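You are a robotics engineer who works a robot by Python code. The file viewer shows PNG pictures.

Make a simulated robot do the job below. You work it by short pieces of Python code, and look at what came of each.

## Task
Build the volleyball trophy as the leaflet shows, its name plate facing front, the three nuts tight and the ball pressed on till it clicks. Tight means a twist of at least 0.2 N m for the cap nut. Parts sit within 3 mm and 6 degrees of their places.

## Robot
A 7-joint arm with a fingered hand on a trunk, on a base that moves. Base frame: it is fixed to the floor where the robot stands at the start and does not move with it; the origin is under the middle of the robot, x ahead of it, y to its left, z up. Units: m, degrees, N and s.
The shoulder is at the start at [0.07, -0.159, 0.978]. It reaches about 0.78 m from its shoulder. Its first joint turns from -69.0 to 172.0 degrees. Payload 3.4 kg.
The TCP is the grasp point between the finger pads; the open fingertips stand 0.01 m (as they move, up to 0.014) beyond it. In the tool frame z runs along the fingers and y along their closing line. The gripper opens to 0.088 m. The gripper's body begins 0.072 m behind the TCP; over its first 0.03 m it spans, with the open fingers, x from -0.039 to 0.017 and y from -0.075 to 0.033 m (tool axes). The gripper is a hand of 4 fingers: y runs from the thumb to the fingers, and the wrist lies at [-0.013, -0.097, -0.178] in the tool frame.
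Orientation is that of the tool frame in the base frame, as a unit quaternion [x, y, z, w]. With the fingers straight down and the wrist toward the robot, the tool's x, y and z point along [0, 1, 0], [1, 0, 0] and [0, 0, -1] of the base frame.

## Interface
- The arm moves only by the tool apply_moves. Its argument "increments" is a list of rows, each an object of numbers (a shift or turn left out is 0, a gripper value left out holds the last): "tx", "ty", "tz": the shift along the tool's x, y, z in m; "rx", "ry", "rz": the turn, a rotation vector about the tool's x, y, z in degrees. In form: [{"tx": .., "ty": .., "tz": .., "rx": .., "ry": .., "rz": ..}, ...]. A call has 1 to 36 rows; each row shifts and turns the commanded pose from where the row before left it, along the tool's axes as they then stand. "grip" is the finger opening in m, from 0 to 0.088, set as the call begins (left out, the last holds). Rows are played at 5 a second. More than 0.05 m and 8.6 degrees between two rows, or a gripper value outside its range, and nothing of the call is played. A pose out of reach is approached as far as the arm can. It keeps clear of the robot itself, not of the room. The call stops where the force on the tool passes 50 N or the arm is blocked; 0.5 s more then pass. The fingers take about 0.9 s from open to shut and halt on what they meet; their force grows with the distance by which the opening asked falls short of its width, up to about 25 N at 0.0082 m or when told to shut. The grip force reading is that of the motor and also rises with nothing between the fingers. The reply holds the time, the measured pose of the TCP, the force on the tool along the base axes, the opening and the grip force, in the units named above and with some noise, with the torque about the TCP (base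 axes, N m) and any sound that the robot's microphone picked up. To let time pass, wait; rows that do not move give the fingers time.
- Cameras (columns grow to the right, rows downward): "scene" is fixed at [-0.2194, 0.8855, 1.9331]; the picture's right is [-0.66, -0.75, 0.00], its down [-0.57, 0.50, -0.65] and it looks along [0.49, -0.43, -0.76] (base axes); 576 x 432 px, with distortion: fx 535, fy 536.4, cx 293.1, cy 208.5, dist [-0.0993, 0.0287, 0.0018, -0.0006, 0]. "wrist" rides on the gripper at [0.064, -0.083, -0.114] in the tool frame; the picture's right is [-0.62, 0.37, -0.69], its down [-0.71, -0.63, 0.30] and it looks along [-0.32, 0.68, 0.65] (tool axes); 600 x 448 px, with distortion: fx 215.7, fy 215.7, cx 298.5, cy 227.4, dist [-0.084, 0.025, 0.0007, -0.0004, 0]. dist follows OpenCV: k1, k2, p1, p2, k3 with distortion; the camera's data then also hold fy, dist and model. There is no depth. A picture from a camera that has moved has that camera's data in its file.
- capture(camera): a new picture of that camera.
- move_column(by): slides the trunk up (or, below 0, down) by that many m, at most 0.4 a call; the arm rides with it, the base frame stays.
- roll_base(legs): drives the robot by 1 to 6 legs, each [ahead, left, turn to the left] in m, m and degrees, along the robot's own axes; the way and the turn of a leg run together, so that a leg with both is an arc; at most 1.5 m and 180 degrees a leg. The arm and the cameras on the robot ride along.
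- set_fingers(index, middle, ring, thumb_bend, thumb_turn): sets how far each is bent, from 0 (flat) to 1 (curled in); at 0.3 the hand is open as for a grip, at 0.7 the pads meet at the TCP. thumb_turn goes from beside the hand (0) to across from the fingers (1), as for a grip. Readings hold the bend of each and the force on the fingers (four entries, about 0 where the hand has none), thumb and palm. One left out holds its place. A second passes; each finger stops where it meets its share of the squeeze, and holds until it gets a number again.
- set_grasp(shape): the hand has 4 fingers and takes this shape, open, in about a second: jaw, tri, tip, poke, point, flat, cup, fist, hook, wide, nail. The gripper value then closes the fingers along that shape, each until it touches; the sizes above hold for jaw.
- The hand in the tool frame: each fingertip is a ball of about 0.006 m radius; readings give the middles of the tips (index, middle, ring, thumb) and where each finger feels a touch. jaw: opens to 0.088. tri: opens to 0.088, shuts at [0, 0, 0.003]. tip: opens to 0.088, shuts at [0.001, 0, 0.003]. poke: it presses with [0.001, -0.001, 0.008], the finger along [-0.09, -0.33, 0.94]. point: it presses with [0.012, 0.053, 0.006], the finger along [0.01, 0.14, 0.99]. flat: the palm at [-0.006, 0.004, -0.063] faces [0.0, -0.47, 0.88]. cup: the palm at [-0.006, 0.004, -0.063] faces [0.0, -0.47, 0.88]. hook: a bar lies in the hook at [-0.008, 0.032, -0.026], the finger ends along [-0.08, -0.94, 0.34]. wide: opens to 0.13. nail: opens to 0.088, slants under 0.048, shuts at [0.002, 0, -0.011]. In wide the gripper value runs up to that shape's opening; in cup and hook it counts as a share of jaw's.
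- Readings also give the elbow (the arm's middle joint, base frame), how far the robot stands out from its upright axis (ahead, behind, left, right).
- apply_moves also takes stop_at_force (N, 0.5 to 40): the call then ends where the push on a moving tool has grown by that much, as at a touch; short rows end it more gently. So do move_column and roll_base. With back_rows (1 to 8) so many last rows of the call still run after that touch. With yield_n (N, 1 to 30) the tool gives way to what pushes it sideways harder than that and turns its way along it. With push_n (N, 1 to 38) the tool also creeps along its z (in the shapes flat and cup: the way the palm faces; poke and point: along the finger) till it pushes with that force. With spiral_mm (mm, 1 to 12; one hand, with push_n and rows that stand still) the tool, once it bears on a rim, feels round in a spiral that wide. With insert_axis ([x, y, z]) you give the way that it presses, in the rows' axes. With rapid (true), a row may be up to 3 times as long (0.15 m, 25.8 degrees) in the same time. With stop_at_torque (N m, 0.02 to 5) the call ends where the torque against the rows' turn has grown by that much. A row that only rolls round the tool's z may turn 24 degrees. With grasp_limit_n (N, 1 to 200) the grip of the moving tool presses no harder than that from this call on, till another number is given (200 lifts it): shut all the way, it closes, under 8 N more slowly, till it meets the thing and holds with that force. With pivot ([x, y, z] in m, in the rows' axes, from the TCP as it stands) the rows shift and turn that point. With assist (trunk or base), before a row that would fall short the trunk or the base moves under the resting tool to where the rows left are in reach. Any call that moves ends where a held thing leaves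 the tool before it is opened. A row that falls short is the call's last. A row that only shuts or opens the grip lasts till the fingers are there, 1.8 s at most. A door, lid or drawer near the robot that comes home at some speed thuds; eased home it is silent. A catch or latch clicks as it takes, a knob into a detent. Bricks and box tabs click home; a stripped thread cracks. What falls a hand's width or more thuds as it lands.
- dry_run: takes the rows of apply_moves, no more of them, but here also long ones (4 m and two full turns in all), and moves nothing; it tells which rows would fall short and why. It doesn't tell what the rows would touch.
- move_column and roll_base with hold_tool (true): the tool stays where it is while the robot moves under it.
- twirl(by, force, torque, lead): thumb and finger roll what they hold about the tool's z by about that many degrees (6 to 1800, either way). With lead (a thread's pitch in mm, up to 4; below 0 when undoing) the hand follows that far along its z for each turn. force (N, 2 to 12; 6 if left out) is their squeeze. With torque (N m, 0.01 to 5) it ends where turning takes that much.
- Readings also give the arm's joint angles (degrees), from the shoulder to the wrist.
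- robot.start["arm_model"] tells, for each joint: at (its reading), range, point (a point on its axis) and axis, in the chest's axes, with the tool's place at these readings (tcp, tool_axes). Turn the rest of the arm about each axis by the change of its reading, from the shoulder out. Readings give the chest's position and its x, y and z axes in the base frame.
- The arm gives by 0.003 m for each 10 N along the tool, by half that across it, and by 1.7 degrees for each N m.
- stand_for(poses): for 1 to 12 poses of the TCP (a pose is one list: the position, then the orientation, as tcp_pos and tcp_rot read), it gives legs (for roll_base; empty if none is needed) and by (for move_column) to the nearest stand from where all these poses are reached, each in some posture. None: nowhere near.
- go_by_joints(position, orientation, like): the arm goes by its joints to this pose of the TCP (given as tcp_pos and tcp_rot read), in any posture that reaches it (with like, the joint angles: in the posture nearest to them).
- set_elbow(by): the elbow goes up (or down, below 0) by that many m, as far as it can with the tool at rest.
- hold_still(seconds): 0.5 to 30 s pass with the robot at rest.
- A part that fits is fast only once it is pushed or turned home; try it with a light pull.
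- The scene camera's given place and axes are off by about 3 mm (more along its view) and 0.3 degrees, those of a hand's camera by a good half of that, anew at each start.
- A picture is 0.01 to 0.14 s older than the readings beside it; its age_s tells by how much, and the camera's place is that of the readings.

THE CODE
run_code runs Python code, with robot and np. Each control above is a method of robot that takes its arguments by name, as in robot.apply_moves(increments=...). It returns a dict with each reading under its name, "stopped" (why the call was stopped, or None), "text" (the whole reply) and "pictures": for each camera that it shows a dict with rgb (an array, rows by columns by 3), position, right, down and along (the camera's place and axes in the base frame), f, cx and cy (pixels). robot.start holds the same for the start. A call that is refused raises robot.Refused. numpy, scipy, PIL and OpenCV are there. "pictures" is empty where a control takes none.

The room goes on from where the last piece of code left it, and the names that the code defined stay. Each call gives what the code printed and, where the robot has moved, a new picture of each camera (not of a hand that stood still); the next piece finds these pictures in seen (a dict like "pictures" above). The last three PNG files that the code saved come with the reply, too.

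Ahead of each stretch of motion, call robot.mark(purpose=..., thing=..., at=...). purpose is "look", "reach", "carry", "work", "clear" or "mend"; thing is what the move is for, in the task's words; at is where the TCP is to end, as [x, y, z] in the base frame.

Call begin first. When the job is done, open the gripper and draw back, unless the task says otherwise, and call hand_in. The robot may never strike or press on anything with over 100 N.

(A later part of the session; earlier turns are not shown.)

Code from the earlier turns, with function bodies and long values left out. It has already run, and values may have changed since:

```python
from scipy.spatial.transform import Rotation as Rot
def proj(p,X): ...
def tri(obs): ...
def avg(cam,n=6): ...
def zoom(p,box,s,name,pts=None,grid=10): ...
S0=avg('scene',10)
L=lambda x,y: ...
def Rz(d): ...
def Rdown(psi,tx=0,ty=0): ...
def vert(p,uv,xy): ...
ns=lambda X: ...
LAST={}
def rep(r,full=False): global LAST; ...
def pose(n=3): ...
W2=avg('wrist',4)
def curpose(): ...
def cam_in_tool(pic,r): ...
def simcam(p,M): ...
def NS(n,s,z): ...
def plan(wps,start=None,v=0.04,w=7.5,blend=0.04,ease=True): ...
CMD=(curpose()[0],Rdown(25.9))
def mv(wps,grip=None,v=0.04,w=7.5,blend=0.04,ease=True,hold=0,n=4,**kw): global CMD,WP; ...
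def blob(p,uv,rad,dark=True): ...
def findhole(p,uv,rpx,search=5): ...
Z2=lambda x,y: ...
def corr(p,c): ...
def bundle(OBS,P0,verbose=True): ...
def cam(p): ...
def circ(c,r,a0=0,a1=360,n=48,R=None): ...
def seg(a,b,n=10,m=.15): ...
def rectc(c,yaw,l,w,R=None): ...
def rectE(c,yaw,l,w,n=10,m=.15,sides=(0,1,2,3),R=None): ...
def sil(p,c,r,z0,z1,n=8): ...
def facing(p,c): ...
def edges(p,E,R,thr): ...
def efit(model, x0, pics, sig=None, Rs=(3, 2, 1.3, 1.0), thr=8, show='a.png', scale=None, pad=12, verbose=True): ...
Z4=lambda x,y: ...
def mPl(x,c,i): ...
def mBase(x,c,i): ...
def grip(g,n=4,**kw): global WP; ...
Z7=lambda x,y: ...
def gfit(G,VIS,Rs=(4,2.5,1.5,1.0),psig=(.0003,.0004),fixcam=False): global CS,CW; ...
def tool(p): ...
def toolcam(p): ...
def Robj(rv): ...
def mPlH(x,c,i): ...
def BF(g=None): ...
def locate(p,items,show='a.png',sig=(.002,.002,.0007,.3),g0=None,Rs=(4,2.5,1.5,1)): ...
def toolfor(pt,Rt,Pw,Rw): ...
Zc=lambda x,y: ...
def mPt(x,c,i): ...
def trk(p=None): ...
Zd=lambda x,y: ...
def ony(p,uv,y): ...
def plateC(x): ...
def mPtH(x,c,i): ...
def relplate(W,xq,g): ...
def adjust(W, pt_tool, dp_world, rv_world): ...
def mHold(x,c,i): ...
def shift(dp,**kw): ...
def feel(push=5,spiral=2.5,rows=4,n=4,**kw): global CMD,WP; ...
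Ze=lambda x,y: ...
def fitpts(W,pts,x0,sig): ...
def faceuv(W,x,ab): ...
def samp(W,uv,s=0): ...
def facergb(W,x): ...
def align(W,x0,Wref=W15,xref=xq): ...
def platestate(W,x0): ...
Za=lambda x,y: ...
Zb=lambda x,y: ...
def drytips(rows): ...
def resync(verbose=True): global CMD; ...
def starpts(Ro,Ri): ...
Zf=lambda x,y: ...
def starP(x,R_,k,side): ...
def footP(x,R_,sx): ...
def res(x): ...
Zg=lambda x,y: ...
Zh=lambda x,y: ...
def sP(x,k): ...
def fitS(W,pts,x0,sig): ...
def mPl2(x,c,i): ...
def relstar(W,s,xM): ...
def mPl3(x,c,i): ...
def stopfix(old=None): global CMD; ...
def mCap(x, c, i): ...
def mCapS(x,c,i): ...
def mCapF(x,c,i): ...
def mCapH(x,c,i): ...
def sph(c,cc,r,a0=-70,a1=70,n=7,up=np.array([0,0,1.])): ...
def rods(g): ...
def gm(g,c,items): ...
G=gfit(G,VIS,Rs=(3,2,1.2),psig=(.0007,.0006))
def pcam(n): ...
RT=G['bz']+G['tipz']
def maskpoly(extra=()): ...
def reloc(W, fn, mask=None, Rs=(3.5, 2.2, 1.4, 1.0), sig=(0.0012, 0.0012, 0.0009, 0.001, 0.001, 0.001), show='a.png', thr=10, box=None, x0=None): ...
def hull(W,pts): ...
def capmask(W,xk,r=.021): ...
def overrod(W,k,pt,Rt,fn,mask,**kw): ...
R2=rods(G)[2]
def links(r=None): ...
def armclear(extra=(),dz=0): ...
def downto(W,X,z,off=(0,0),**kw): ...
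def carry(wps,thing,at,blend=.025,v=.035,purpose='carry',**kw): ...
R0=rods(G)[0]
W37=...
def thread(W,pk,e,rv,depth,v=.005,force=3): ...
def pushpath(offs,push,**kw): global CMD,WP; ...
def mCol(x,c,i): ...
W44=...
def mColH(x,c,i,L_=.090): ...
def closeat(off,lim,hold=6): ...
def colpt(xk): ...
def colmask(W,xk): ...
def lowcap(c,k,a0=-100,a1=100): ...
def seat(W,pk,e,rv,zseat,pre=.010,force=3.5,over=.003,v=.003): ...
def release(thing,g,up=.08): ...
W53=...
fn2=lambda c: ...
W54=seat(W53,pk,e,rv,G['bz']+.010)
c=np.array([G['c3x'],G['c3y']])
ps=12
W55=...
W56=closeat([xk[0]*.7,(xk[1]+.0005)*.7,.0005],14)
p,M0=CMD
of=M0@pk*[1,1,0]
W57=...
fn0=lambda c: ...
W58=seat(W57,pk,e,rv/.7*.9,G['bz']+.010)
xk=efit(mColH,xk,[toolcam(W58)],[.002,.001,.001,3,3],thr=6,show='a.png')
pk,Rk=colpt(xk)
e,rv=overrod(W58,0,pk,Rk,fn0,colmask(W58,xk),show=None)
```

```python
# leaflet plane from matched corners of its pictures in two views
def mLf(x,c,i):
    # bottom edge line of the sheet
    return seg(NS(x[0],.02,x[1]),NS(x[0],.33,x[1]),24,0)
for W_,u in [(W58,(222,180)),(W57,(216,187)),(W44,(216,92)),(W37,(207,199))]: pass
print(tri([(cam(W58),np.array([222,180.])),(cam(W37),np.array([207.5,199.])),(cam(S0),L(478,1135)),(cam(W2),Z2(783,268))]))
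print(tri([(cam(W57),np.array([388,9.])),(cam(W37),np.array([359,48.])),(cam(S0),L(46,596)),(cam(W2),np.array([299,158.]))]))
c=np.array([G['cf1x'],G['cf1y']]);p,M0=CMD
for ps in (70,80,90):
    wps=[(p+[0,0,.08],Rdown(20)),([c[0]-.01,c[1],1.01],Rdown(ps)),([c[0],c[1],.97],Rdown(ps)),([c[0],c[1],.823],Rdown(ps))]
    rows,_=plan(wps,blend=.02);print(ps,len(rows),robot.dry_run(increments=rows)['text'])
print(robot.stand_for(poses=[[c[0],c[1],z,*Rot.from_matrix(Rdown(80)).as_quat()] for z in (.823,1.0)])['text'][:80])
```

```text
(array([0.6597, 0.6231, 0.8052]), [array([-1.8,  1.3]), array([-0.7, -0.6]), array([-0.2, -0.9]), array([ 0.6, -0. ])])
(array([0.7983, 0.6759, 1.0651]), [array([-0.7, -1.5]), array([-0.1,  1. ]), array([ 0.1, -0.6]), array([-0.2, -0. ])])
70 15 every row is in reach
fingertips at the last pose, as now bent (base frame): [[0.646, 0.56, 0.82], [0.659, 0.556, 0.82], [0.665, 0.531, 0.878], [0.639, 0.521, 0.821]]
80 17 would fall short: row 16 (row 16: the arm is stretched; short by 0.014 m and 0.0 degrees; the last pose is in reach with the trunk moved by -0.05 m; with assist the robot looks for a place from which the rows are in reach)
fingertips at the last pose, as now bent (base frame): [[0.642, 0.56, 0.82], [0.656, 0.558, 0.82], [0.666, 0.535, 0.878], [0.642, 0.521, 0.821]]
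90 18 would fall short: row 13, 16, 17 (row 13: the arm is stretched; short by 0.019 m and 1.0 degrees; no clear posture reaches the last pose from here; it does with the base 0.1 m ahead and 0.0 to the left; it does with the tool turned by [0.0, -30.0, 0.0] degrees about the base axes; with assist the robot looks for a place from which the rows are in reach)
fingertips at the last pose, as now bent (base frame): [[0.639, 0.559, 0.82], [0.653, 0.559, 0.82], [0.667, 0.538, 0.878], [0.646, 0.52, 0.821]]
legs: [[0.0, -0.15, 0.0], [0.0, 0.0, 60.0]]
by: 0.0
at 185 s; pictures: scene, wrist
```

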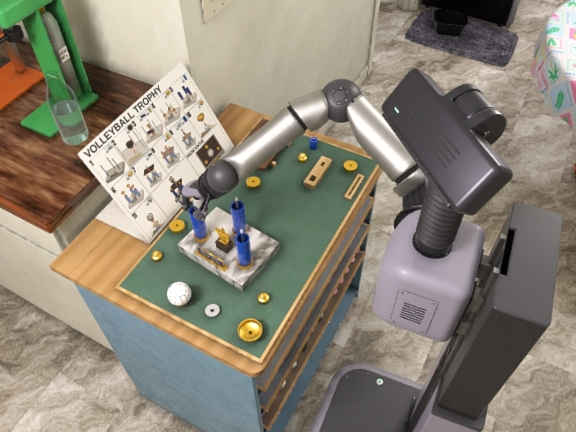

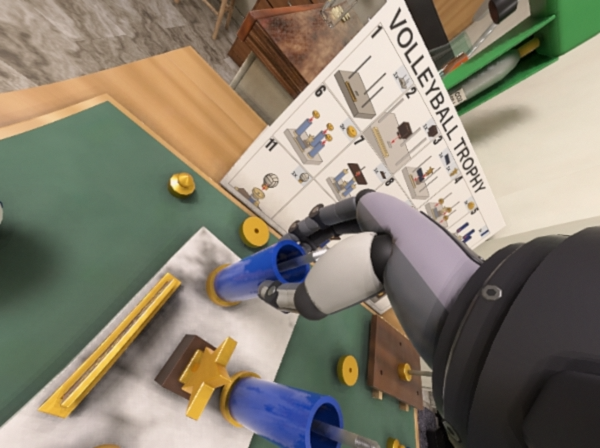

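```python
p,M0=release('column',.048)
robot.mark(purpose='reach',thing='upper cap',at=[float(c[0]),float(c[1]),.823])
mv([(p+[0,0,.085],Rdown(22))],v=.03)
r=rep(robot.roll_base(legs=[[0.03,0.0,0.0]]));print(r['robot x, y, heading']);WP=avg('wrist',2);resync();trk()
ps=80
wps=[([c[0]-.01,c[1],1.01],Rdown(ps-12)),([c[0],c[1],.97],Rdown(ps)),([c[0],c[1],.868],Rdown(ps))]
print(robot.dry_run(increments=plan(wps+[([c[0],c[1],.823],None)],blend=.015)[0])['text'])
W59=carry(wps,'upper cap',[c[0],c[1],.823],blend=.015,v=.03,purpose='reach',grip=.052);armclear();armclear(dz=-.045)
def mCapU(x,c,i):
    cc=x[:3];f=facing(c,cc);return np.vstack([circ(cc,.020,f-170,f+20,n=24),circ(cc,.020,f+100,f+190,n=10),circ(cc,.0033,n=14),circ(cc-[0,0,.010],.020,f-65,f+20,n=10)])
xc=efit(mCapU,[c[0],c[1],.826],[W59],[.003,.003,.0007],thr=6,show='b.png',Rs=(4,3,2,1))
S=avg('scene',8);zoom(S,(150,130,290,270),7,'a.png')
```

```text
t 186.0 p [0.5654 0.5187 0.9322] psi 12.0 z [ 0.004  0.027 -1.   ] F [-0.3, 0.3, -0.1] T [-0.01, 0.01, 0.03] w 0.0481 ff 0.1 q [ 118.   25.   47.   92. -105.  -51.   89.] STOP: None
   >> mean force: [0.18, 0.09, 0.4]
   >> joints allow a turn about the tool's z of: [90.0, -120.0]
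  tips [[0.0066, 0.0297, 0.004], [-0.0074, 0.0298, 0.0029], [-0.0213, -0.006, -0.0473], [0.0004, -0.0301, 0.0019]] [0.0, 0.0, 0.0, 0.0, 0.0, 0.0]
t 187.5 p [0.5616 0.5189 1.0202] psi 21.9 z [ 0.001  0.004 -1.   ] F [1.1, -1.2, 0.4] T [-0.01, 0.02, -0.01] w 0.0482 ff 0.0 q [126.  29.  52.  90. -93. -54.  66.] STOP: None
   >> joints allow a turn about the tool's z of: [100.0, -110.0]
t 188.9 p [0.5893 0.5311 1.0196] psi 21.9 z [-0.001  0.006 -1.   ] F [0.8, 0.2, -0.6] T [0.0, -0.03, 0.03] w 0.0482 ff 0.0 q [126.  29.  52.  90. -93. -54.  66.] STOP: None
[0.0168, 0.3418, 26.0]
  resync [0.0266 0.0131 0.0002] [ 0.3023 -0.0665  0.0239] res 0.0012
  tracking err [0.0002 0.0007 0.0002] [ 0.2098  0.099  -0.1003]
every row is in reach
fingertips at the last pose, as now bent (base frame): [[0.644, 0.573, 0.819], [0.658, 0.57, 0.82], [0.666, 0.532, 0.87], [0.641, 0.512, 0.821]]
t 192.0 p [0.6472 0.5429 0.8678] psi 80.0 z [-0.003  0.006 -1.   ] F [-0.7, 0.4, -0.5] T [0.02, 0.02, -0.02] w 0.0518 ff 0.1 q [ 89.  27.  74.  49. -53. -48. -46.] STOP: None
   >> joints allow a turn about the tool's z of: [120.0, -10.0]
  tracking err [ 0.0009  0.001  -0.0002] [ 0.2431  0.1069 -0.0349]
   [[0.0072, 0.0325, 0.0039], [-0.0079, 0.0322, 0.0024], [-0.0213, -0.006, -0.0473], [-0.0002, -0.0331, 0.0021]] [0.0, 0.1, 0.0, 0.0, 0.0, 0.0]
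  elbow [0.4274 0.2523 1.108 ] wrist [0.6419 0.4432 1.0468] axis to tips [0.131 0.202 0.122]
  elbow [0.4274 0.2523 1.108 ] wrist [0.6419 0.4432 1.0018] axis to tips [0.113 0.191 0.102]
fit [0.6458 0.5409 0.8261] 
  sd [0.0003 0.0003 0.0006] n 55 med 0.1
at 192 s; pictures: scene, wrist, b.png, a.png
```

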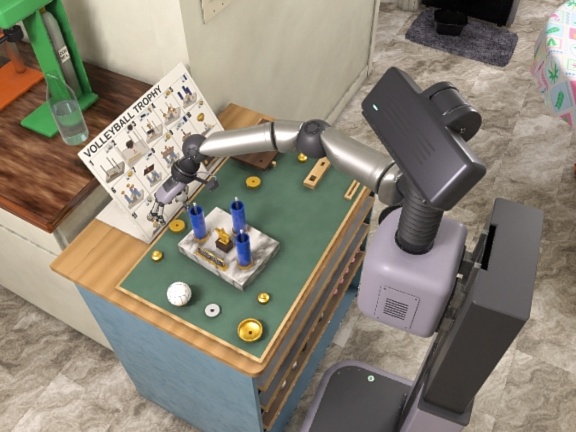

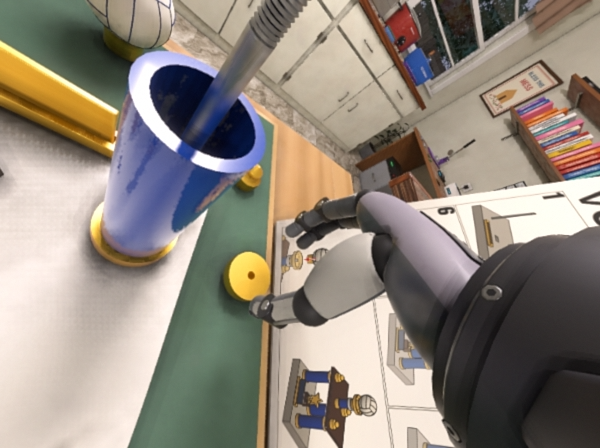

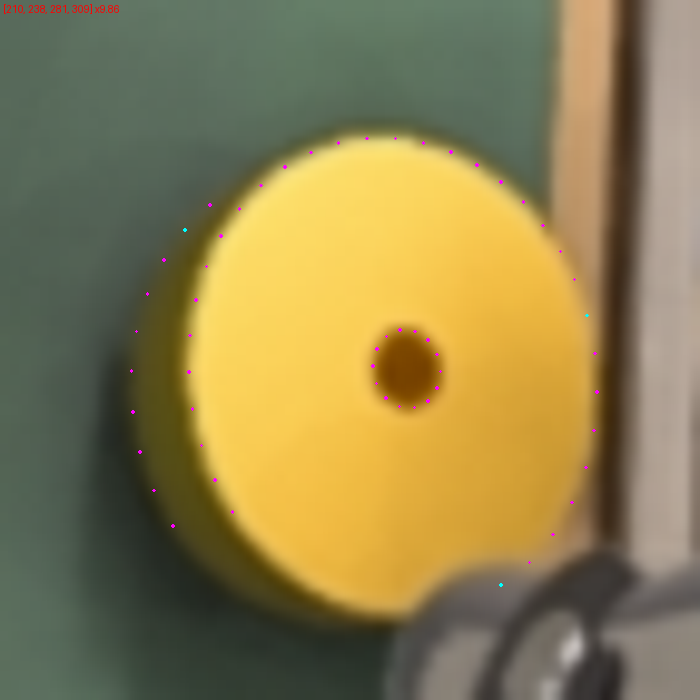

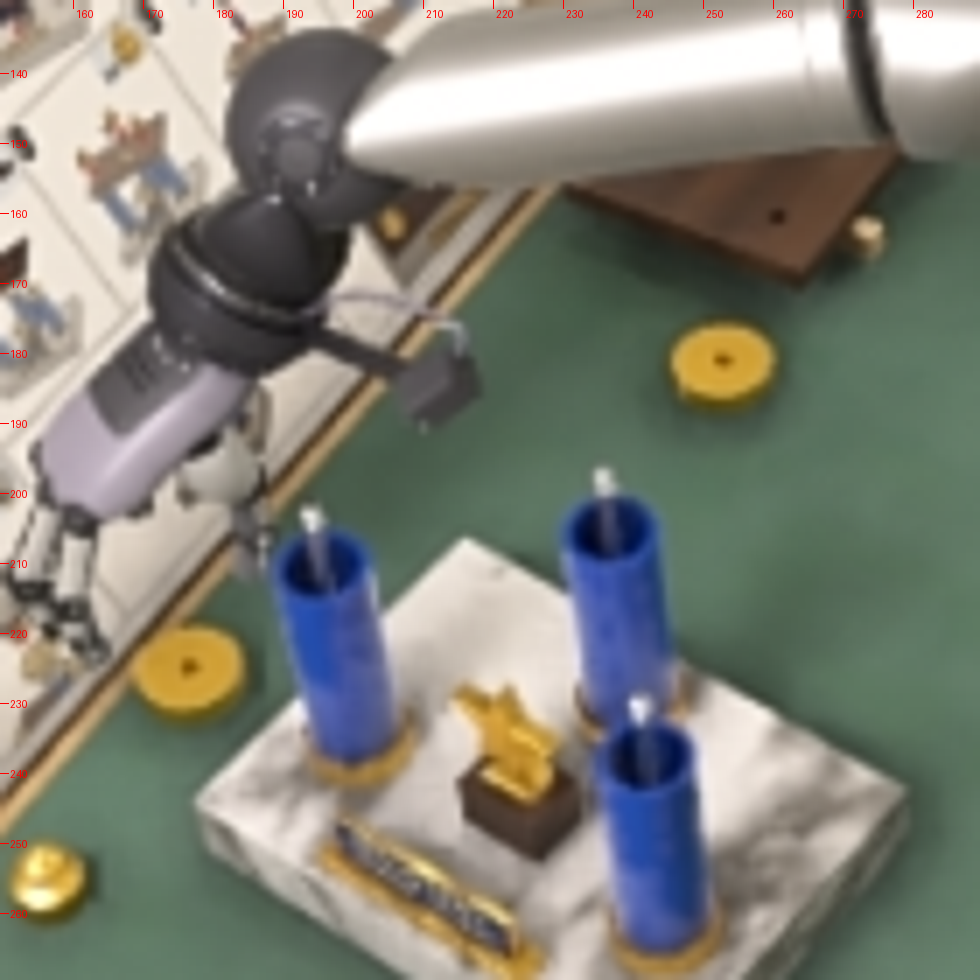

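```python
def mCapUH(x,c,i):
    R_=Robj([x[3],x[4],0]);cc=x[:3];f=np.degrees(np.arctan2(*(R_.T@(c['position']-cc))[1::-1]));z=R_[:,2]
    return np.vstack([circ(cc,.020,f-100,f+25,n=18,R=R_),circ(cc,.020,f+150,f+190,n=5,R=R_),circ(cc,.0033,n=14,R=R_),circ(cc-z*.010,.020,f-65,f+15,n=12,R=R_)])
downto(W59,xc,.824,off=(0,-.0003));trk();print(LAST['finger forces'])
grip(0.0,grasp_limit_n=12);W60=WP
xk=efit(mCapUH,[0,-.0005,-.002,0,0],[toolcam(W60)],[.002,.0007,.001,3,3],thr=6,show='a.png')
assert min(LAST['finger forces'][:2])>2 and abs(xk[3])<4
p,M0=CMD
W61=carry([(p+[0,0,.19],M0),([R0[0],R0[1],1.018],Rdown(50)),([R0[0],R0[1],.999],Rdown(50))],'upper cap',[R0[0],R0[1],.95],blend=.015,v=.03)
def coltop(c,k):
    X=rods(G)[k]+[0,0,.100];f=facing(c,X);return np.vstack([circ(X,.0132,n=20),sil(c,X,.017,X[2]-.08,X[2]-.01,6)])
def capU(W,x0):
    xk=efit(mCapUH,x0,[toolcam(W)],[.002,.0007,.0007,3,3],thr=6,show='a.png');Rk=Robj([xk[3],xk[4],0]);return xk,xk[:3]-Rk[:,2]*.016,Rk
xk,pk,Rk=capU(W61,xk)
fnU=lambda ks,items:(lambda c:np.vstack([gm(G,c,items)]+[coltop(c,k) for k in ks]+[lowcap(c,k,-70,70)[:28] for k in ks]))
e,rv=overrod(W61,0,pk,Rk,fnU([0,2],['base03','tip2']),capmask(W61,xk-[0,0,.003,0,0]),show='b.png')
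```

```text
xy step [-0.0006 -0.0005]
t 193.3 p [0.6451 0.5419 0.8239] psi 80.0 z [-0.003  0.006 -1.   ] F [-0.5, -0.6, 0.0] T [0.01, 0.04, 0.01] w 0.0518 ff 0.1 q [ 84.  24.  74.  44. -52. -45. -50.] STOP: None
   >> joints allow a turn about the tool's z of: [20.0, -10.0]
  tracking err [ 0.0004  0.001  -0.0012] [ 0.2914  0.2456 -0.0699]
[0.0, 0.0, 0.0, 0.0, 0.1, 0.0]
t 194.8 p [0.6451 0.5416 0.8237] psi 80.0 z [-0.003  0.006 -1.   ] F [0.6, -1.0, 0.3] T [-0.05, 0.01, 0.0] w 0.0316 ff 9.4 q [ 84.  24.  74.  44. -52. -45. -50.] STOP: None
   >> mean force: [-0.17, -0.01, 0.1]
   >> touch: [[0.0049, 0.0171, 0.0027], [-0.0059, 0.0182, 0.0032], -, [-0.0013, -0.0193, 0.0015]]
   >> joints allow a turn about the tool's z of: [20.0, -10.0]
  tips [[0.0077, 0.0194, 0.0033], [-0.0073, 0.0207, 0.0026], [-0.0211, -0.0061, -0.0503], [-0.0004, -0.0225, 0.0019]] [3.0, 4.1, 0.0, 0.0, 6.9, 0.0]
fit [-0.0021 -0.0005 -0.0029  0.5279  1.076 ] 
  sd [0.0004 0.0006 0.0008 1.2397 1.3255] n 47 med 0.12
t 198.0 p [0.5607 0.518  0.9999] psi 49.9 z [-0.004 -0.001 -1.   ] F [0.3, 0.8, -0.5] T [0.0, -0.05, 0.01] w 0.0306 ff 11.8 q [128.  37.  48.  98. -82. -38.  33.] STOP: None
   >> touch: [[0.0049, 0.0155, 0.003], [-0.0065, 0.0169, 0.0023], -, [-0.0019, -0.0192, 0.0016]]
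   >> joints allow a turn about the tool's z of: [150.0, -100.0]
  tracking err [-0.001  -0.0003  0.0009] [ 0.102   0.1938 -0.218 ]
   [[0.0068, 0.0196, 0.0028], [-0.0074, 0.0207, 0.0027], [-0.0212, -0.0035, -0.0547], [-0.0014, -0.0224, 0.0016]] [4.5, 6.2, 0.0, 0.0, 10.8, 0.0]
fit [-0.0033 -0.0004 -0.0028  0.8929  1.1444] 
  sd [0.0003 0.0004 0.0005 1.2644 1.1617] n 44 med 0.13
  reloc [ 0.0007 -0.0003 -0.0009  0.0004 -0.0003 -0.0002] sd [0.0002 0.0002 0.0002] n 126 / 155 med 0.19
  rel rod tip [ 0.0016 -0.0029  0.0097] tilt [ 0.1829  1.6279 -0.    ]
at 198 s; pictures: scene, wrist, a.png, b.png
```

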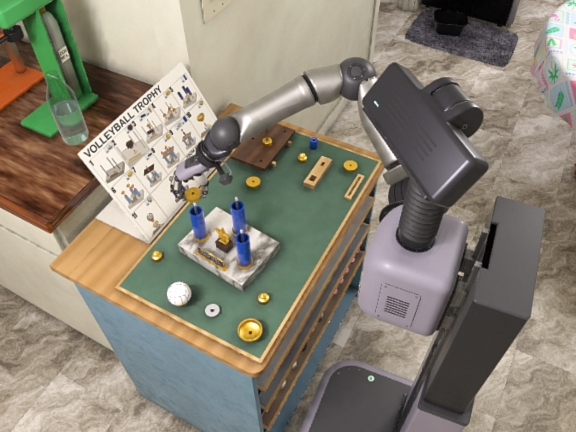

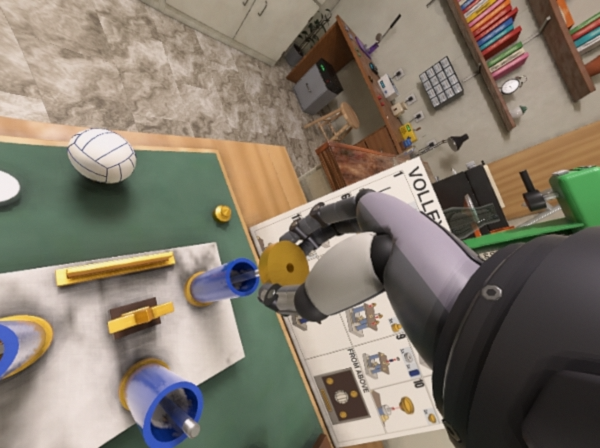

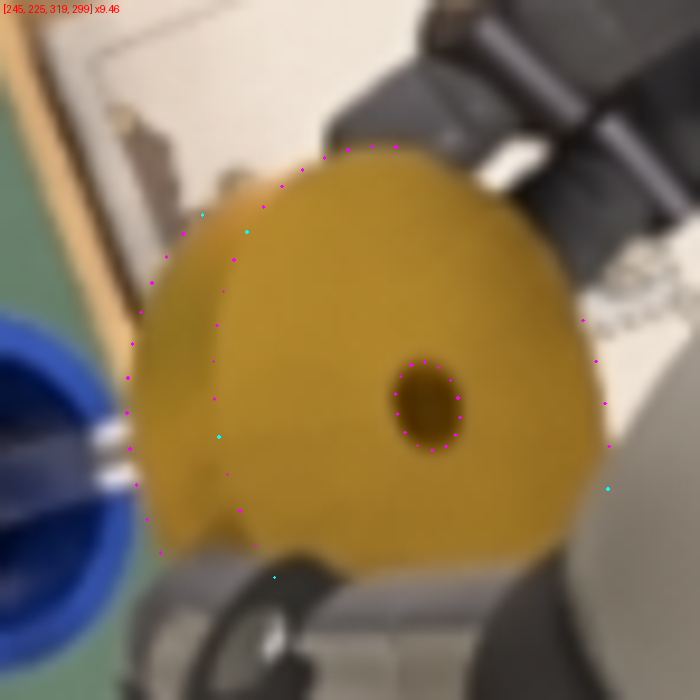

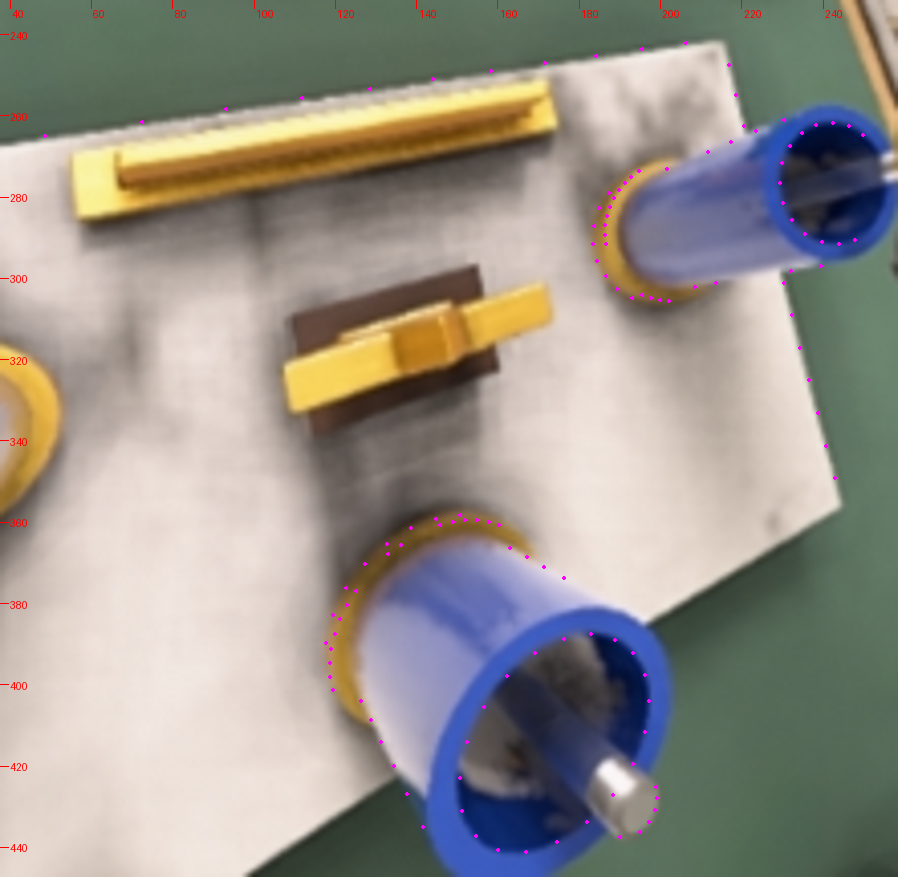

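```python
def capU(W,x0):
    x0=np.r_[x0[:3],0,0]
    xk=efit(mCapUH,x0,[toolcam(W)],[.002,.0007,.0007,.5,.5],thr=6,show='a.png');Rk=Robj([xk[3],xk[4],0]);return xk,xk[:3]-Rk[:,2]*.016+[.0002,-.0003,0],Rk
xk,pk,Rk=capU(W61,xk)
e,rv=overrod(W61,0,pk,Rk,fnU([0,2],['base03','rod2']),capmask(W61,xk-[0,0,.003,0,0]),show=None)
ZU=G['bz']+.100-.006
W62=seat(W61,pk,e,rv,ZU,pre=RT-ZU+.004,v=.004,force=3.5)
xk,pk,Rk=capU(W62,xk)
e,rv=overrod(W62,0,pk,Rk,fnU([0,2],['base03']),capmask(W62,xk-[0,0,.003,0,0]),show='b.png');print('step bottom above seat',RT+e[2]-ZU)
```

```text
fit [-0.0034 -0.0003 -0.0026  0.2206  1.334 ] 
  sd [0.0004 0.0005 0.0007 1.2484 1.2972] n 44 med 0.17
  reloc [ 0.0008 -0.0003 -0.0008  0.0005 -0.0001 -0.0001] sd [0.0002 0.0002 0.0002] n 131 / 166 med 0.21
  rel rod tip [ 0.0015 -0.0028  0.0095] tilt [ 0.8266  1.3515 -0.    ]
t 201.2 p [0.5598 0.5217 0.9483] psi 49.8 z [ 0.019 -0.001 -1.   ] F [0.5, -0.6, 3.1] T [-0.02, -0.02, -0.01] w 0.031 ff 11.8 q [124.  35.  44.  99. -93. -32.  43.] STOP: None
   >> touch: [[0.0048, 0.0163, 0.0031], [-0.0067, 0.0169, 0.0038], -, [-0.002, -0.0187, 0.0018]]
   >> joints allow a turn about the tool's z of: [150.0, -110.0]
   [4.4, 6.7, 0.0, 0.0, 11.4, 0.0] above seat -0.0013 -0.0019
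fit [-0.004  -0.0001 -0.0027  0.0913  0.1623] 
  sd [0.0003 0.0005 0.0006 0.563  0.7923] n 41 med 0.24
  reloc [-0.0009  0.0002 -0.0001  0.0004  0.0001 -0.0009] sd [0.0002 0.0002 0.0002] n 89 / 148 med 0.23
  rel rod tip [ 0.0007  0.0008 -0.0406] tilt [-0.1097 -0.9004  0.    ]
step bottom above seat -0.00043971914796325784
at 201 s; pictures: scene, wrist, a.png, b.png
```

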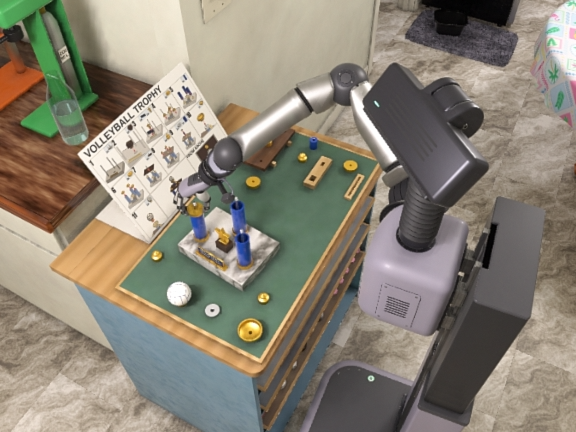

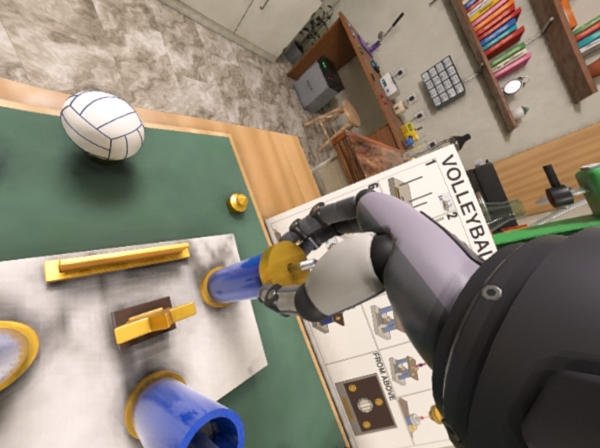

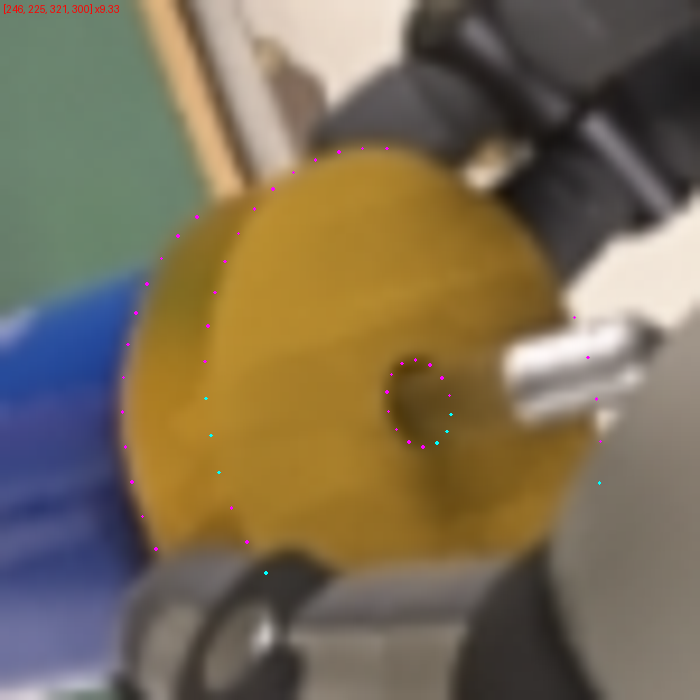

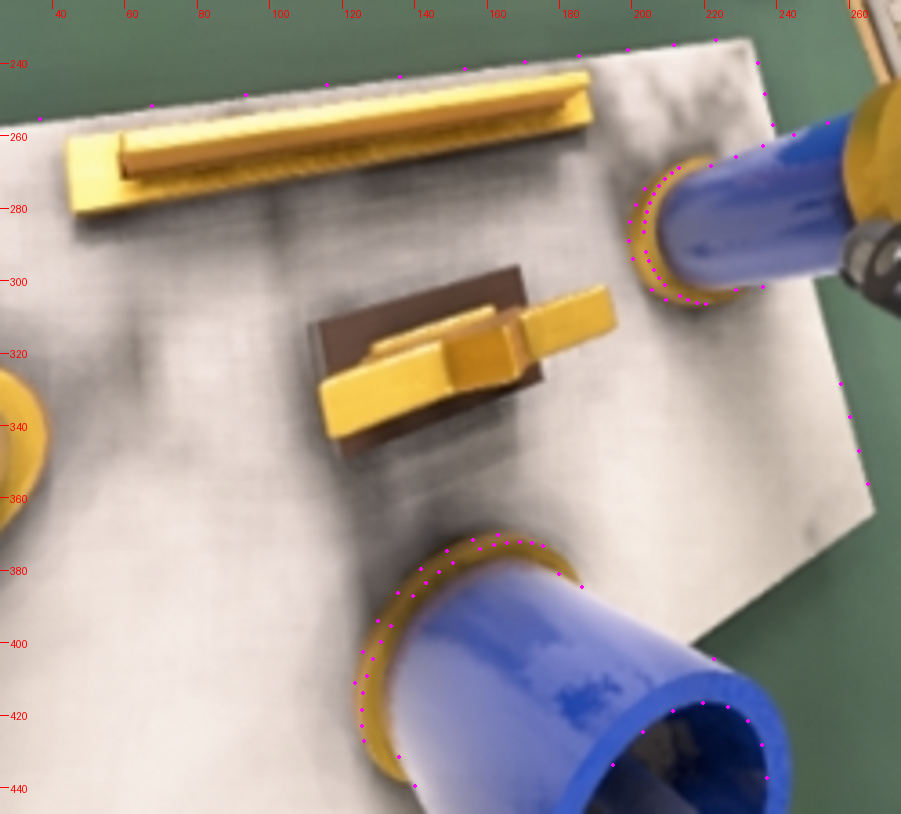

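```python
p,M0=release('upper cap',.052)
c=np.array([G['cf2x'],G['cf2y']]);ps=15
W63=carry([(p+[0,0,.06],M0),([.61,.40,1.005],Rdown(30)),([c[0],c[1],.93],Rdown(ps)),([c[0],c[1],.862],Rdown(ps))],'upper cap',[c[0],c[1],.824],blend=.02,v=.035,purpose='reach')
xc=efit(mCapU,[c[0],c[1],.826],[W63],[.003,.003,.0007],thr=6,show='b.png',Rs=(4,3,2,1))
assert np.linalg.norm(xc[:2]-c)<.003
downto(W63,xc,.824,off=(0,-.0003));trk();print(LAST['finger forces'])
grip(0.0,grasp_limit_n=12);W64=WP
xk,pk,Rk=capU(W64,[0,-.0005,-.0025])
assert min(LAST['finger forces'][:2])>2 and abs(xk[3])<4
p,M0=CMD;of=M0@pk*[1,1,0]
W65=carry([(p+[0,0,.06],M0),([.58,.35,1.0],M0),(np.r_[R2[0]+.02,R2[1]-.025,1.02]-of,M0),(np.r_[R2[:2],1.016]-of,M0),(np.r_[R2[:2],.999]-of,M0)],'upper cap',[R2[0],R2[1],.95],blend=.015,v=.03)
xk,pk,Rk=capU(W65,xk)
e,rv=overrod(W65,2,pk,Rk,fnU([1,2],['base123','rod2']),capmask(W65,xk-[0,0,.003,0,0]),show='b.png')
```

```text
t 202.5 p [0.5597 0.5222 0.947 ] psi 49.9 z [ 0.018 -0.004 -1.   ] F [0.6, -0.4, -0.7] T [-0.02, -0.04, 0.0] w 0.0515 ff 0.0 q [124.  35.  44.  99. -93. -32.  43.] STOP: None
   >> mean force: [0.07, -0.53, 1.48]
   >> joints allow a turn about the tool's z of: [150.0, -110.0]
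  tips [[0.0067, 0.0323, 0.0036], [-0.0066, 0.0322, 0.0028], [-0.0204, -0.0064, -0.0484], [0.0001, -0.0327, 0.0022]] [0.0, 0.0, 0.0, 0.1, 0.0, 0.1]
t 205.6 p [0.635  0.2916 0.862 ] psi 15.0 z [-0.004  0.008 -1.   ] F [-0.3, -0.1, 0.6] T [-0.01, 0.02, 0.03] w 0.0517 ff 0.1 q [ 126.   61.   26.  101. -119.  -33.   68.] STOP: None
   >> joints allow a turn about the tool's z of: [150.0, -10.0]
  tracking err [-0.0001  0.0004  0.0004] [0.5195 0.29   0.0124]
   [[0.0067, 0.0323, 0.0036], [-0.0066, 0.0322, 0.0028], [-0.0215, -0.0054, -0.0466], [0.0001, -0.0327, 0.0022]] [0.1, 0.0, 0.0, 0.1, 0.0, 0.0]
fit [0.6369 0.2899 0.8265] 
  sd [0.0005 0.0002 0.0008] n 57 med 0.08
  xy step [ 0.001  -0.0007]
t 207.0 p [0.636  0.2927 0.8243] psi 15.0 z [-0.004  0.008 -1.   ] F [-0.1, 0.8, -0.4] T [0.0, -0.03, 0.01] w 0.0517 ff 0.3 q [ 118.   59.   28.   98. -126.  -30.   76.] STOP: None
   >> joints allow a turn about the tool's z of: [140.0, -10.0]
  tracking err [-0.0001  0.0026 -0.0007] [ 0.612   0.2364 -0.0247]
[0.1, 0.0, 0.0, 0.0, 0.0, 0.0]
t 208.5 p [0.6359 0.2926 0.8241] psi 15.0 z [-0.004  0.008 -1.   ] F [0.4, 0.0, 0.1] T [0.04, 0.02, -0.02] w 0.0317 ff 12.1 q [ 118.   59.   28.   98. -126.  -30.   76.] STOP: None
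   >> mean force: [0.2, -0.25, 0.11]
   >> touch: [[0.005, 0.0169, 0.0034], [-0.0073, 0.0168, 0.0027], -, [-0.0013, -0.0196, 0.0019]]
   >> joints allow a turn about the tool's z of: [140.0, -10.0]
  tips [[0.0075, 0.0194, 0.0028], [-0.0062, 0.0216, 0.0035], [-0.0209, -0.0064, -0.0488], [0.0005, -0.0233, 0.0016]] [4.5, 5.4, 0.0, 0.1, 9.4, 0.1]
fit [-0.0015  0.0001 -0.0026 -0.0607 -0.1611] 
  sd [0.0003 0.0005 0.0006 0.4948 0.6787] n 48 med 0.11
t 211.7 p [0.5068 0.4356 0.9998] psi 15.0 z [-0.004  0.008 -1.   ] F [0.3, 0.2, -0.6] T [0.0, 0.02, -0.02] w 0.031 ff 12.1 q [ 143.   44.   39.  123. -104.  -57.   88.] STOP: None
   >> touch: [[0.0057, 0.0172, 0.0028], [-0.006, 0.017, 0.0026], -, [-0.0011, -0.0187, 0.0018]]
   >> joints allow a turn about the tool's z of: [170.0, -220.0]
  tracking err [ 0.0002 -0.0003  0.0002] [0.4692 0.1459 0.1001]
   [[0.0081, 0.0195, 0.0027], [-0.0062, 0.0216, 0.0035], [-0.022, -0.0037, -0.0555], [0.0005, -0.0233, 0.0016]] [5.1, 6.4, 0.0, 0.0, 10.9, 0.0]
fit [-0.0018 -0.0003 -0.0027 -0.0197 -0.0269] 
  sd [0.0003 0.0005 0.0006 0.4743 0.4674] n 39 med 0.11
  reloc [-0.0013  0.0001  0.0005 -0.0008  0.0001  0.0009] sd [0.0002 0.0002 0.0002] n 130 / 180 med 0.17
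  rel rod tip [-0.0014 -0.0005  0.0102] tilt [ 0.4029  0.1241 -0.    ]
at 212 s; pictures: scene, wrist, a.png, b.png
```

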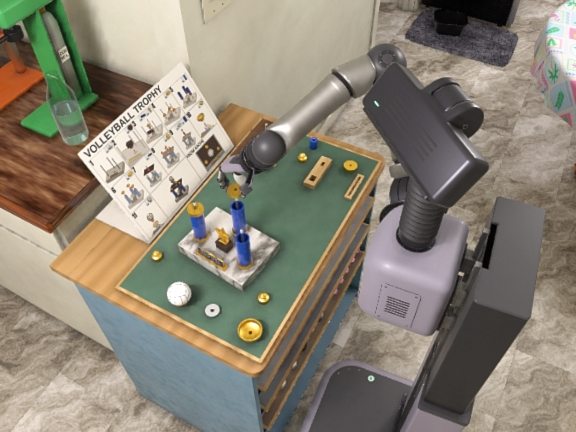

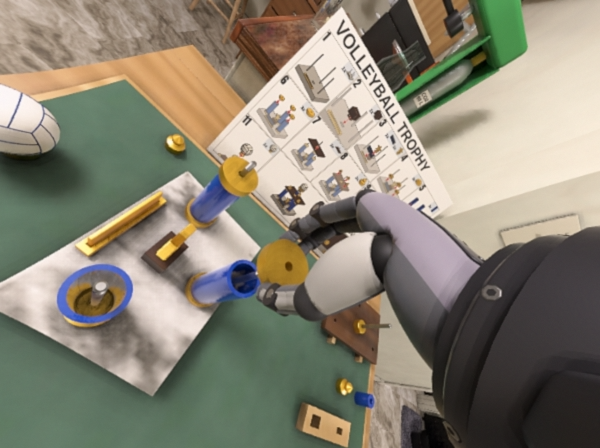

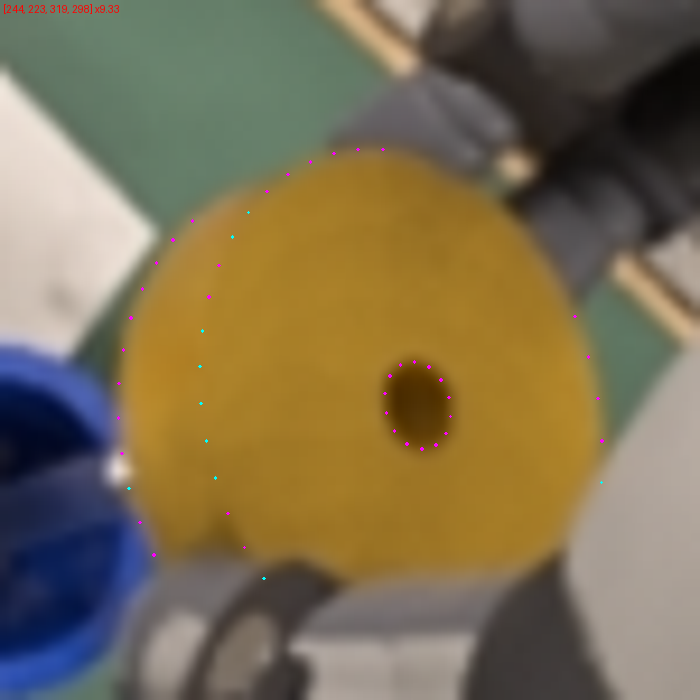

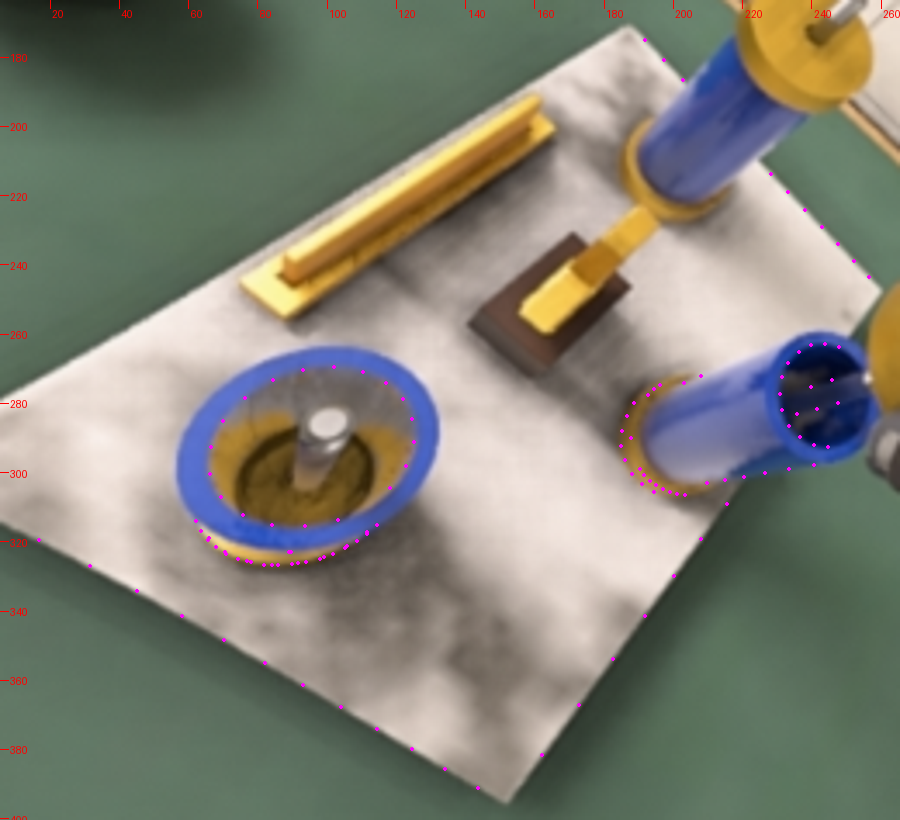

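```python
W66=seat(W65,pk,e,rv,ZU,pre=RT-ZU+.004,v=.004,force=3.5)
xk,pk,Rk=capU(W66,xk)
e,rv=overrod(W66,2,pk,Rk,fnU([1,2],['base123']),capmask(W66,xk-[0,0,.003,0,0]),show=None);print('step bottom above seat',RT+e[2]-ZU)
```

```text
t 213.9 p [0.5089 0.4354 0.9772] psi 15.0 z [ 0.004  0.005 -1.   ] F [-0.6, 0.4, -1.5] T [-0.01, 0.0, -0.01] w 0.0309 ff 11.9 q [ 140.   43.   38.  124. -108.  -56.   92.] STOP: stopped in row 8: the force on the tool changed by as much as was asked; the commanded pose now lies on the row's line, as far along as the tool got
   >> touch: [[0.0061, 0.0159, 0.0029], [-0.006, 0.0174, 0.0038], -, [-0.001, -0.0187, 0.0021]]
   >> joints allow a turn about the tool's z of: [170.0, -220.0]
   >> stopped in row 8: the force on the tool changed by as much as was asked; the commanded pose now lies on the row's line, as far along as the tool got
  resync [ 0.      0.0002 -0.0012] [ 0.1939 -0.0984 -0.2116] res 0.0013
   [4.9, 6.5, 0.2, 0.1, 11.3, 0.0] above seat 0.0284 0.0284
fit [-0.0019 -0.0005 -0.0028 -0.0361 -0.0203] 
  sd [0.0003 0.0005 0.0006 0.4864 0.4646] n 42 med 0.16
  reloc [ 0.0002 -0.0006 -0.0003 -0.0005 -0.0011  0.0009] sd [0.0002 0.0002 0.0002] n 115 / 162 med 0.20
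  rel rod tip [ 0.0006 -0.     -0.0124] tilt [ 0.2274 -0.1635  0.    ]
step bottom above seat 0.027786271009822006
at 214 s; pictures: scene, wrist, a.png
```

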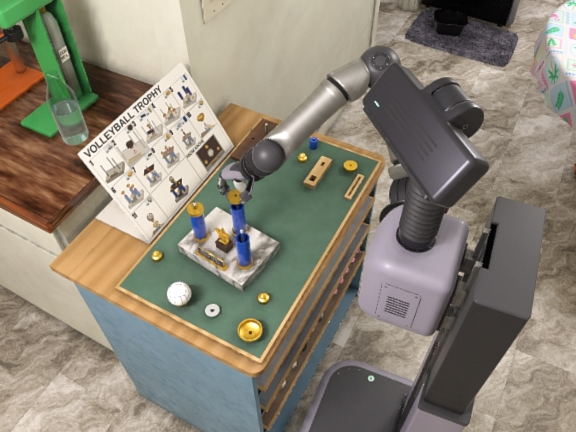

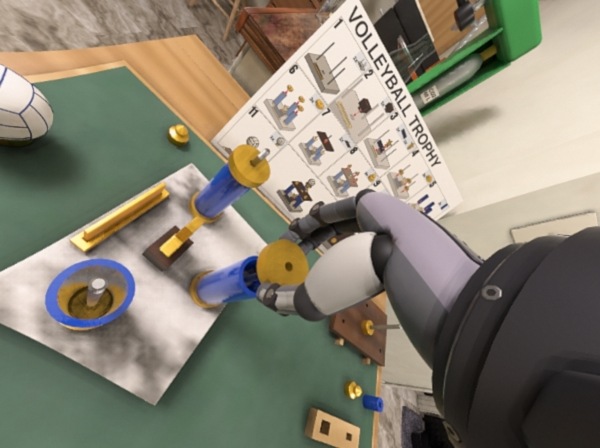

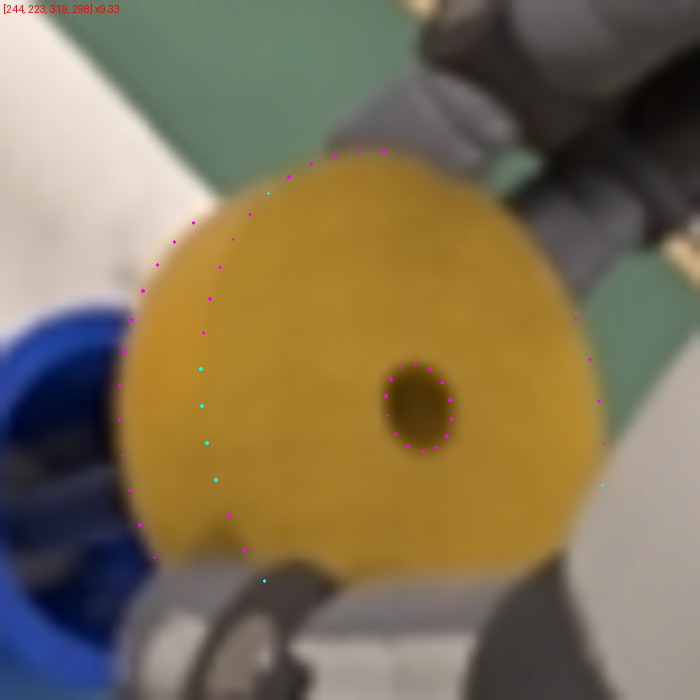

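```python
r=pushpath([(-.0003,0),(-.0007,0),(-.001,0),(-.001,0),(-.001,0),(-.001,0),(-.001,0)],3.5);W67=WP
```

```text
t 215.8 p [0.5092 0.4362 0.9673] psi 15.0 z [ 0.004  0.005 -1.   ] F [-0.7, -0.4, 0.4] T [0.04, 0.03, 0.03] w 0.0309 ff 11.9 q [ 139.   42.   37.  124. -110.  -55.   94.] STOP: None
   >> mean force: [0.26, -0.18, -0.15]
   >> touch: [[0.006, 0.0162, 0.0027], [-0.0061, 0.017, 0.0023], -, [-0.0007, -0.0193, 0.0021]]
   >> joints allow a turn about the tool's z of: [170.0, -220.0]
  resync [-0.0007  0.0001 -0.0094] [ 0.1329 -0.2714 -0.1648] res 0.0013
at 216 s; pictures: scene, wrist
```

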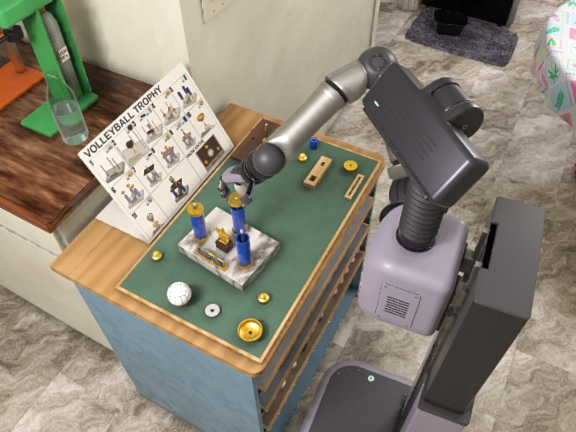

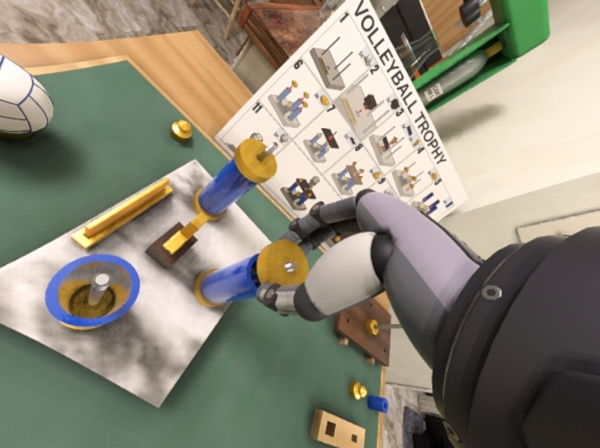

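```python
p,M0=CMD
mv([([p[0],p[1],.9462],M0)],v=.003,blend=.001,ease=False,stop_at_force=3.5);stopfix(M0);W68=WP
xk,pk,Rk=capU(W68,xk)
e,rv=overrod(W68,2,pk,Rk,fnU([1,2],['base123']),capmask(W68,xk-[0,0,.003,0,0]),show=None);print('step bottom above seat',RT+e[2]-ZU)
if RT+e[2]-ZU<.0015:
    p,M0=release('upper cap',.052)
    c=np.array([G['cf3x'],G['cf3y']]);ps=38
    wps=[(p+[0,0,.06],M0),([.54,.28,1.0],Rdown(20)),([c[0]+.01,c[1]+.03,.92],Rdown(ps)),([c[0],c[1],.862],Rdown(ps))]
    W69=carry(wps,'upper cap',[c[0],c[1],.824],blend=.025,v=.04,purpose='reach');armclear()
    xc=efit(mCapU,[c[0],c[1],.826],[W69],[.003,.003,.0007],thr=6,show='b.png',Rs=(4,3,2,1))
    tp,tM=tool(W69);ft=np.array(LAST['fingertips'])[[0,1,3]]@tM.T+np.r_[xc[:2],0];ft[:,2]=.82
    zoom(W69,(150,190,350,390),4,'c.png',pts=np.vstack([proj(cam(W69),circ(f_,.006,n=16)[:,:3]) for f_ in ft]))
```

```text
t 217.5 p [0.5082 0.4353 0.9482] psi 15.0 z [ 0.006  0.005 -1.   ] F [1.3, -0.7, 2.8] T [-0.04, -0.05, -0.01] w 0.0306 ff 11.7 q [ 136.   41.   36.  124. -114.  -54.   98.] STOP: None
   >> touch: [[0.006, 0.017, 0.0034], [-0.0069, 0.0171, 0.0031], -, [-0.0008, -0.0193, 0.0019]]
   >> joints allow a turn about the tool's z of: [170.0, -40.0]
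fit [-0.0023 -0.0002 -0.0028  0.0098  0.0648] 
  sd [0.0003 0.0005 0.0007 0.4856 0.5262] n 42 med 0.22
  reloc [-0.0004 -0.0009  0.0005 -0.0004 -0.0018  0.0009] sd [0.0001 0.0001 0.0002] n 93 / 162 med 0.22
  rel rod tip [-0.0003  0.0002 -0.041 ] tilt [ 0.2703 -0.202   0.    ]
step bottom above seat -0.000884199348422543
t 218.8 p [0.5072 0.4365 0.9461] psi 15.0 z [ 0.004  0.005 -1.   ] F [1.0, -0.2, 0.4] T [-0.04, -0.03, 0.02] w 0.0509 ff 0.0 q [ 136.   41.   36.  124. -115.  -54.   98.] STOP: None
   >> mean force: [0.44, -0.14, 1.21]
   >> joints allow a turn about the tool's z of: [170.0, -40.0]
  tips [[0.008, 0.0304, 0.0032], [-0.0068, 0.0312, 0.0034], [-0.0217, -0.006, -0.0479], [-0.0002, -0.0325, 0.0023]] [0.0, 0.0, 0.1, 0.0, 0.0, 0.1]
t 222.9 p [0.4989 0.0391 0.8611] psi 37.9 z [ 0.005  0.006 -1.   ] F [0.1, 0.1, -0.2] T [0.0, 0.0, 0.01] w 0.0513 ff 0.0 q [141. 136.  59. 105. -99. -76. -38.] STOP: None
   >> joints allow a turn about the tool's z of: [160.0, -90.0]
  tracking err [-0.0022 -0.0006 -0.001 ] [ 0.2956 -0.1975 -0.0842]
   [[0.0073, 0.033, 0.002], [-0.0083, 0.0316, 0.0027], [-0.0212, -0.0063, -0.0473], [-0.0002, -0.0325, 0.0023]] [0.0, 0.1, 0.0, 0.0, 0.1, 0.0]
  elbow [ 0.1434 -0.0094  0.9734] wrist [ 0.4289 -0.0337  1.0376] axis to tips [0.571 0.517 0.477]
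fit [0.4989 0.0365 0.8261] 
  sd [0.0004 0.0001 0.0005] n 58 med 0.08
at 223 s; pictures: scene, wrist, a.png, b.png, c.png
```

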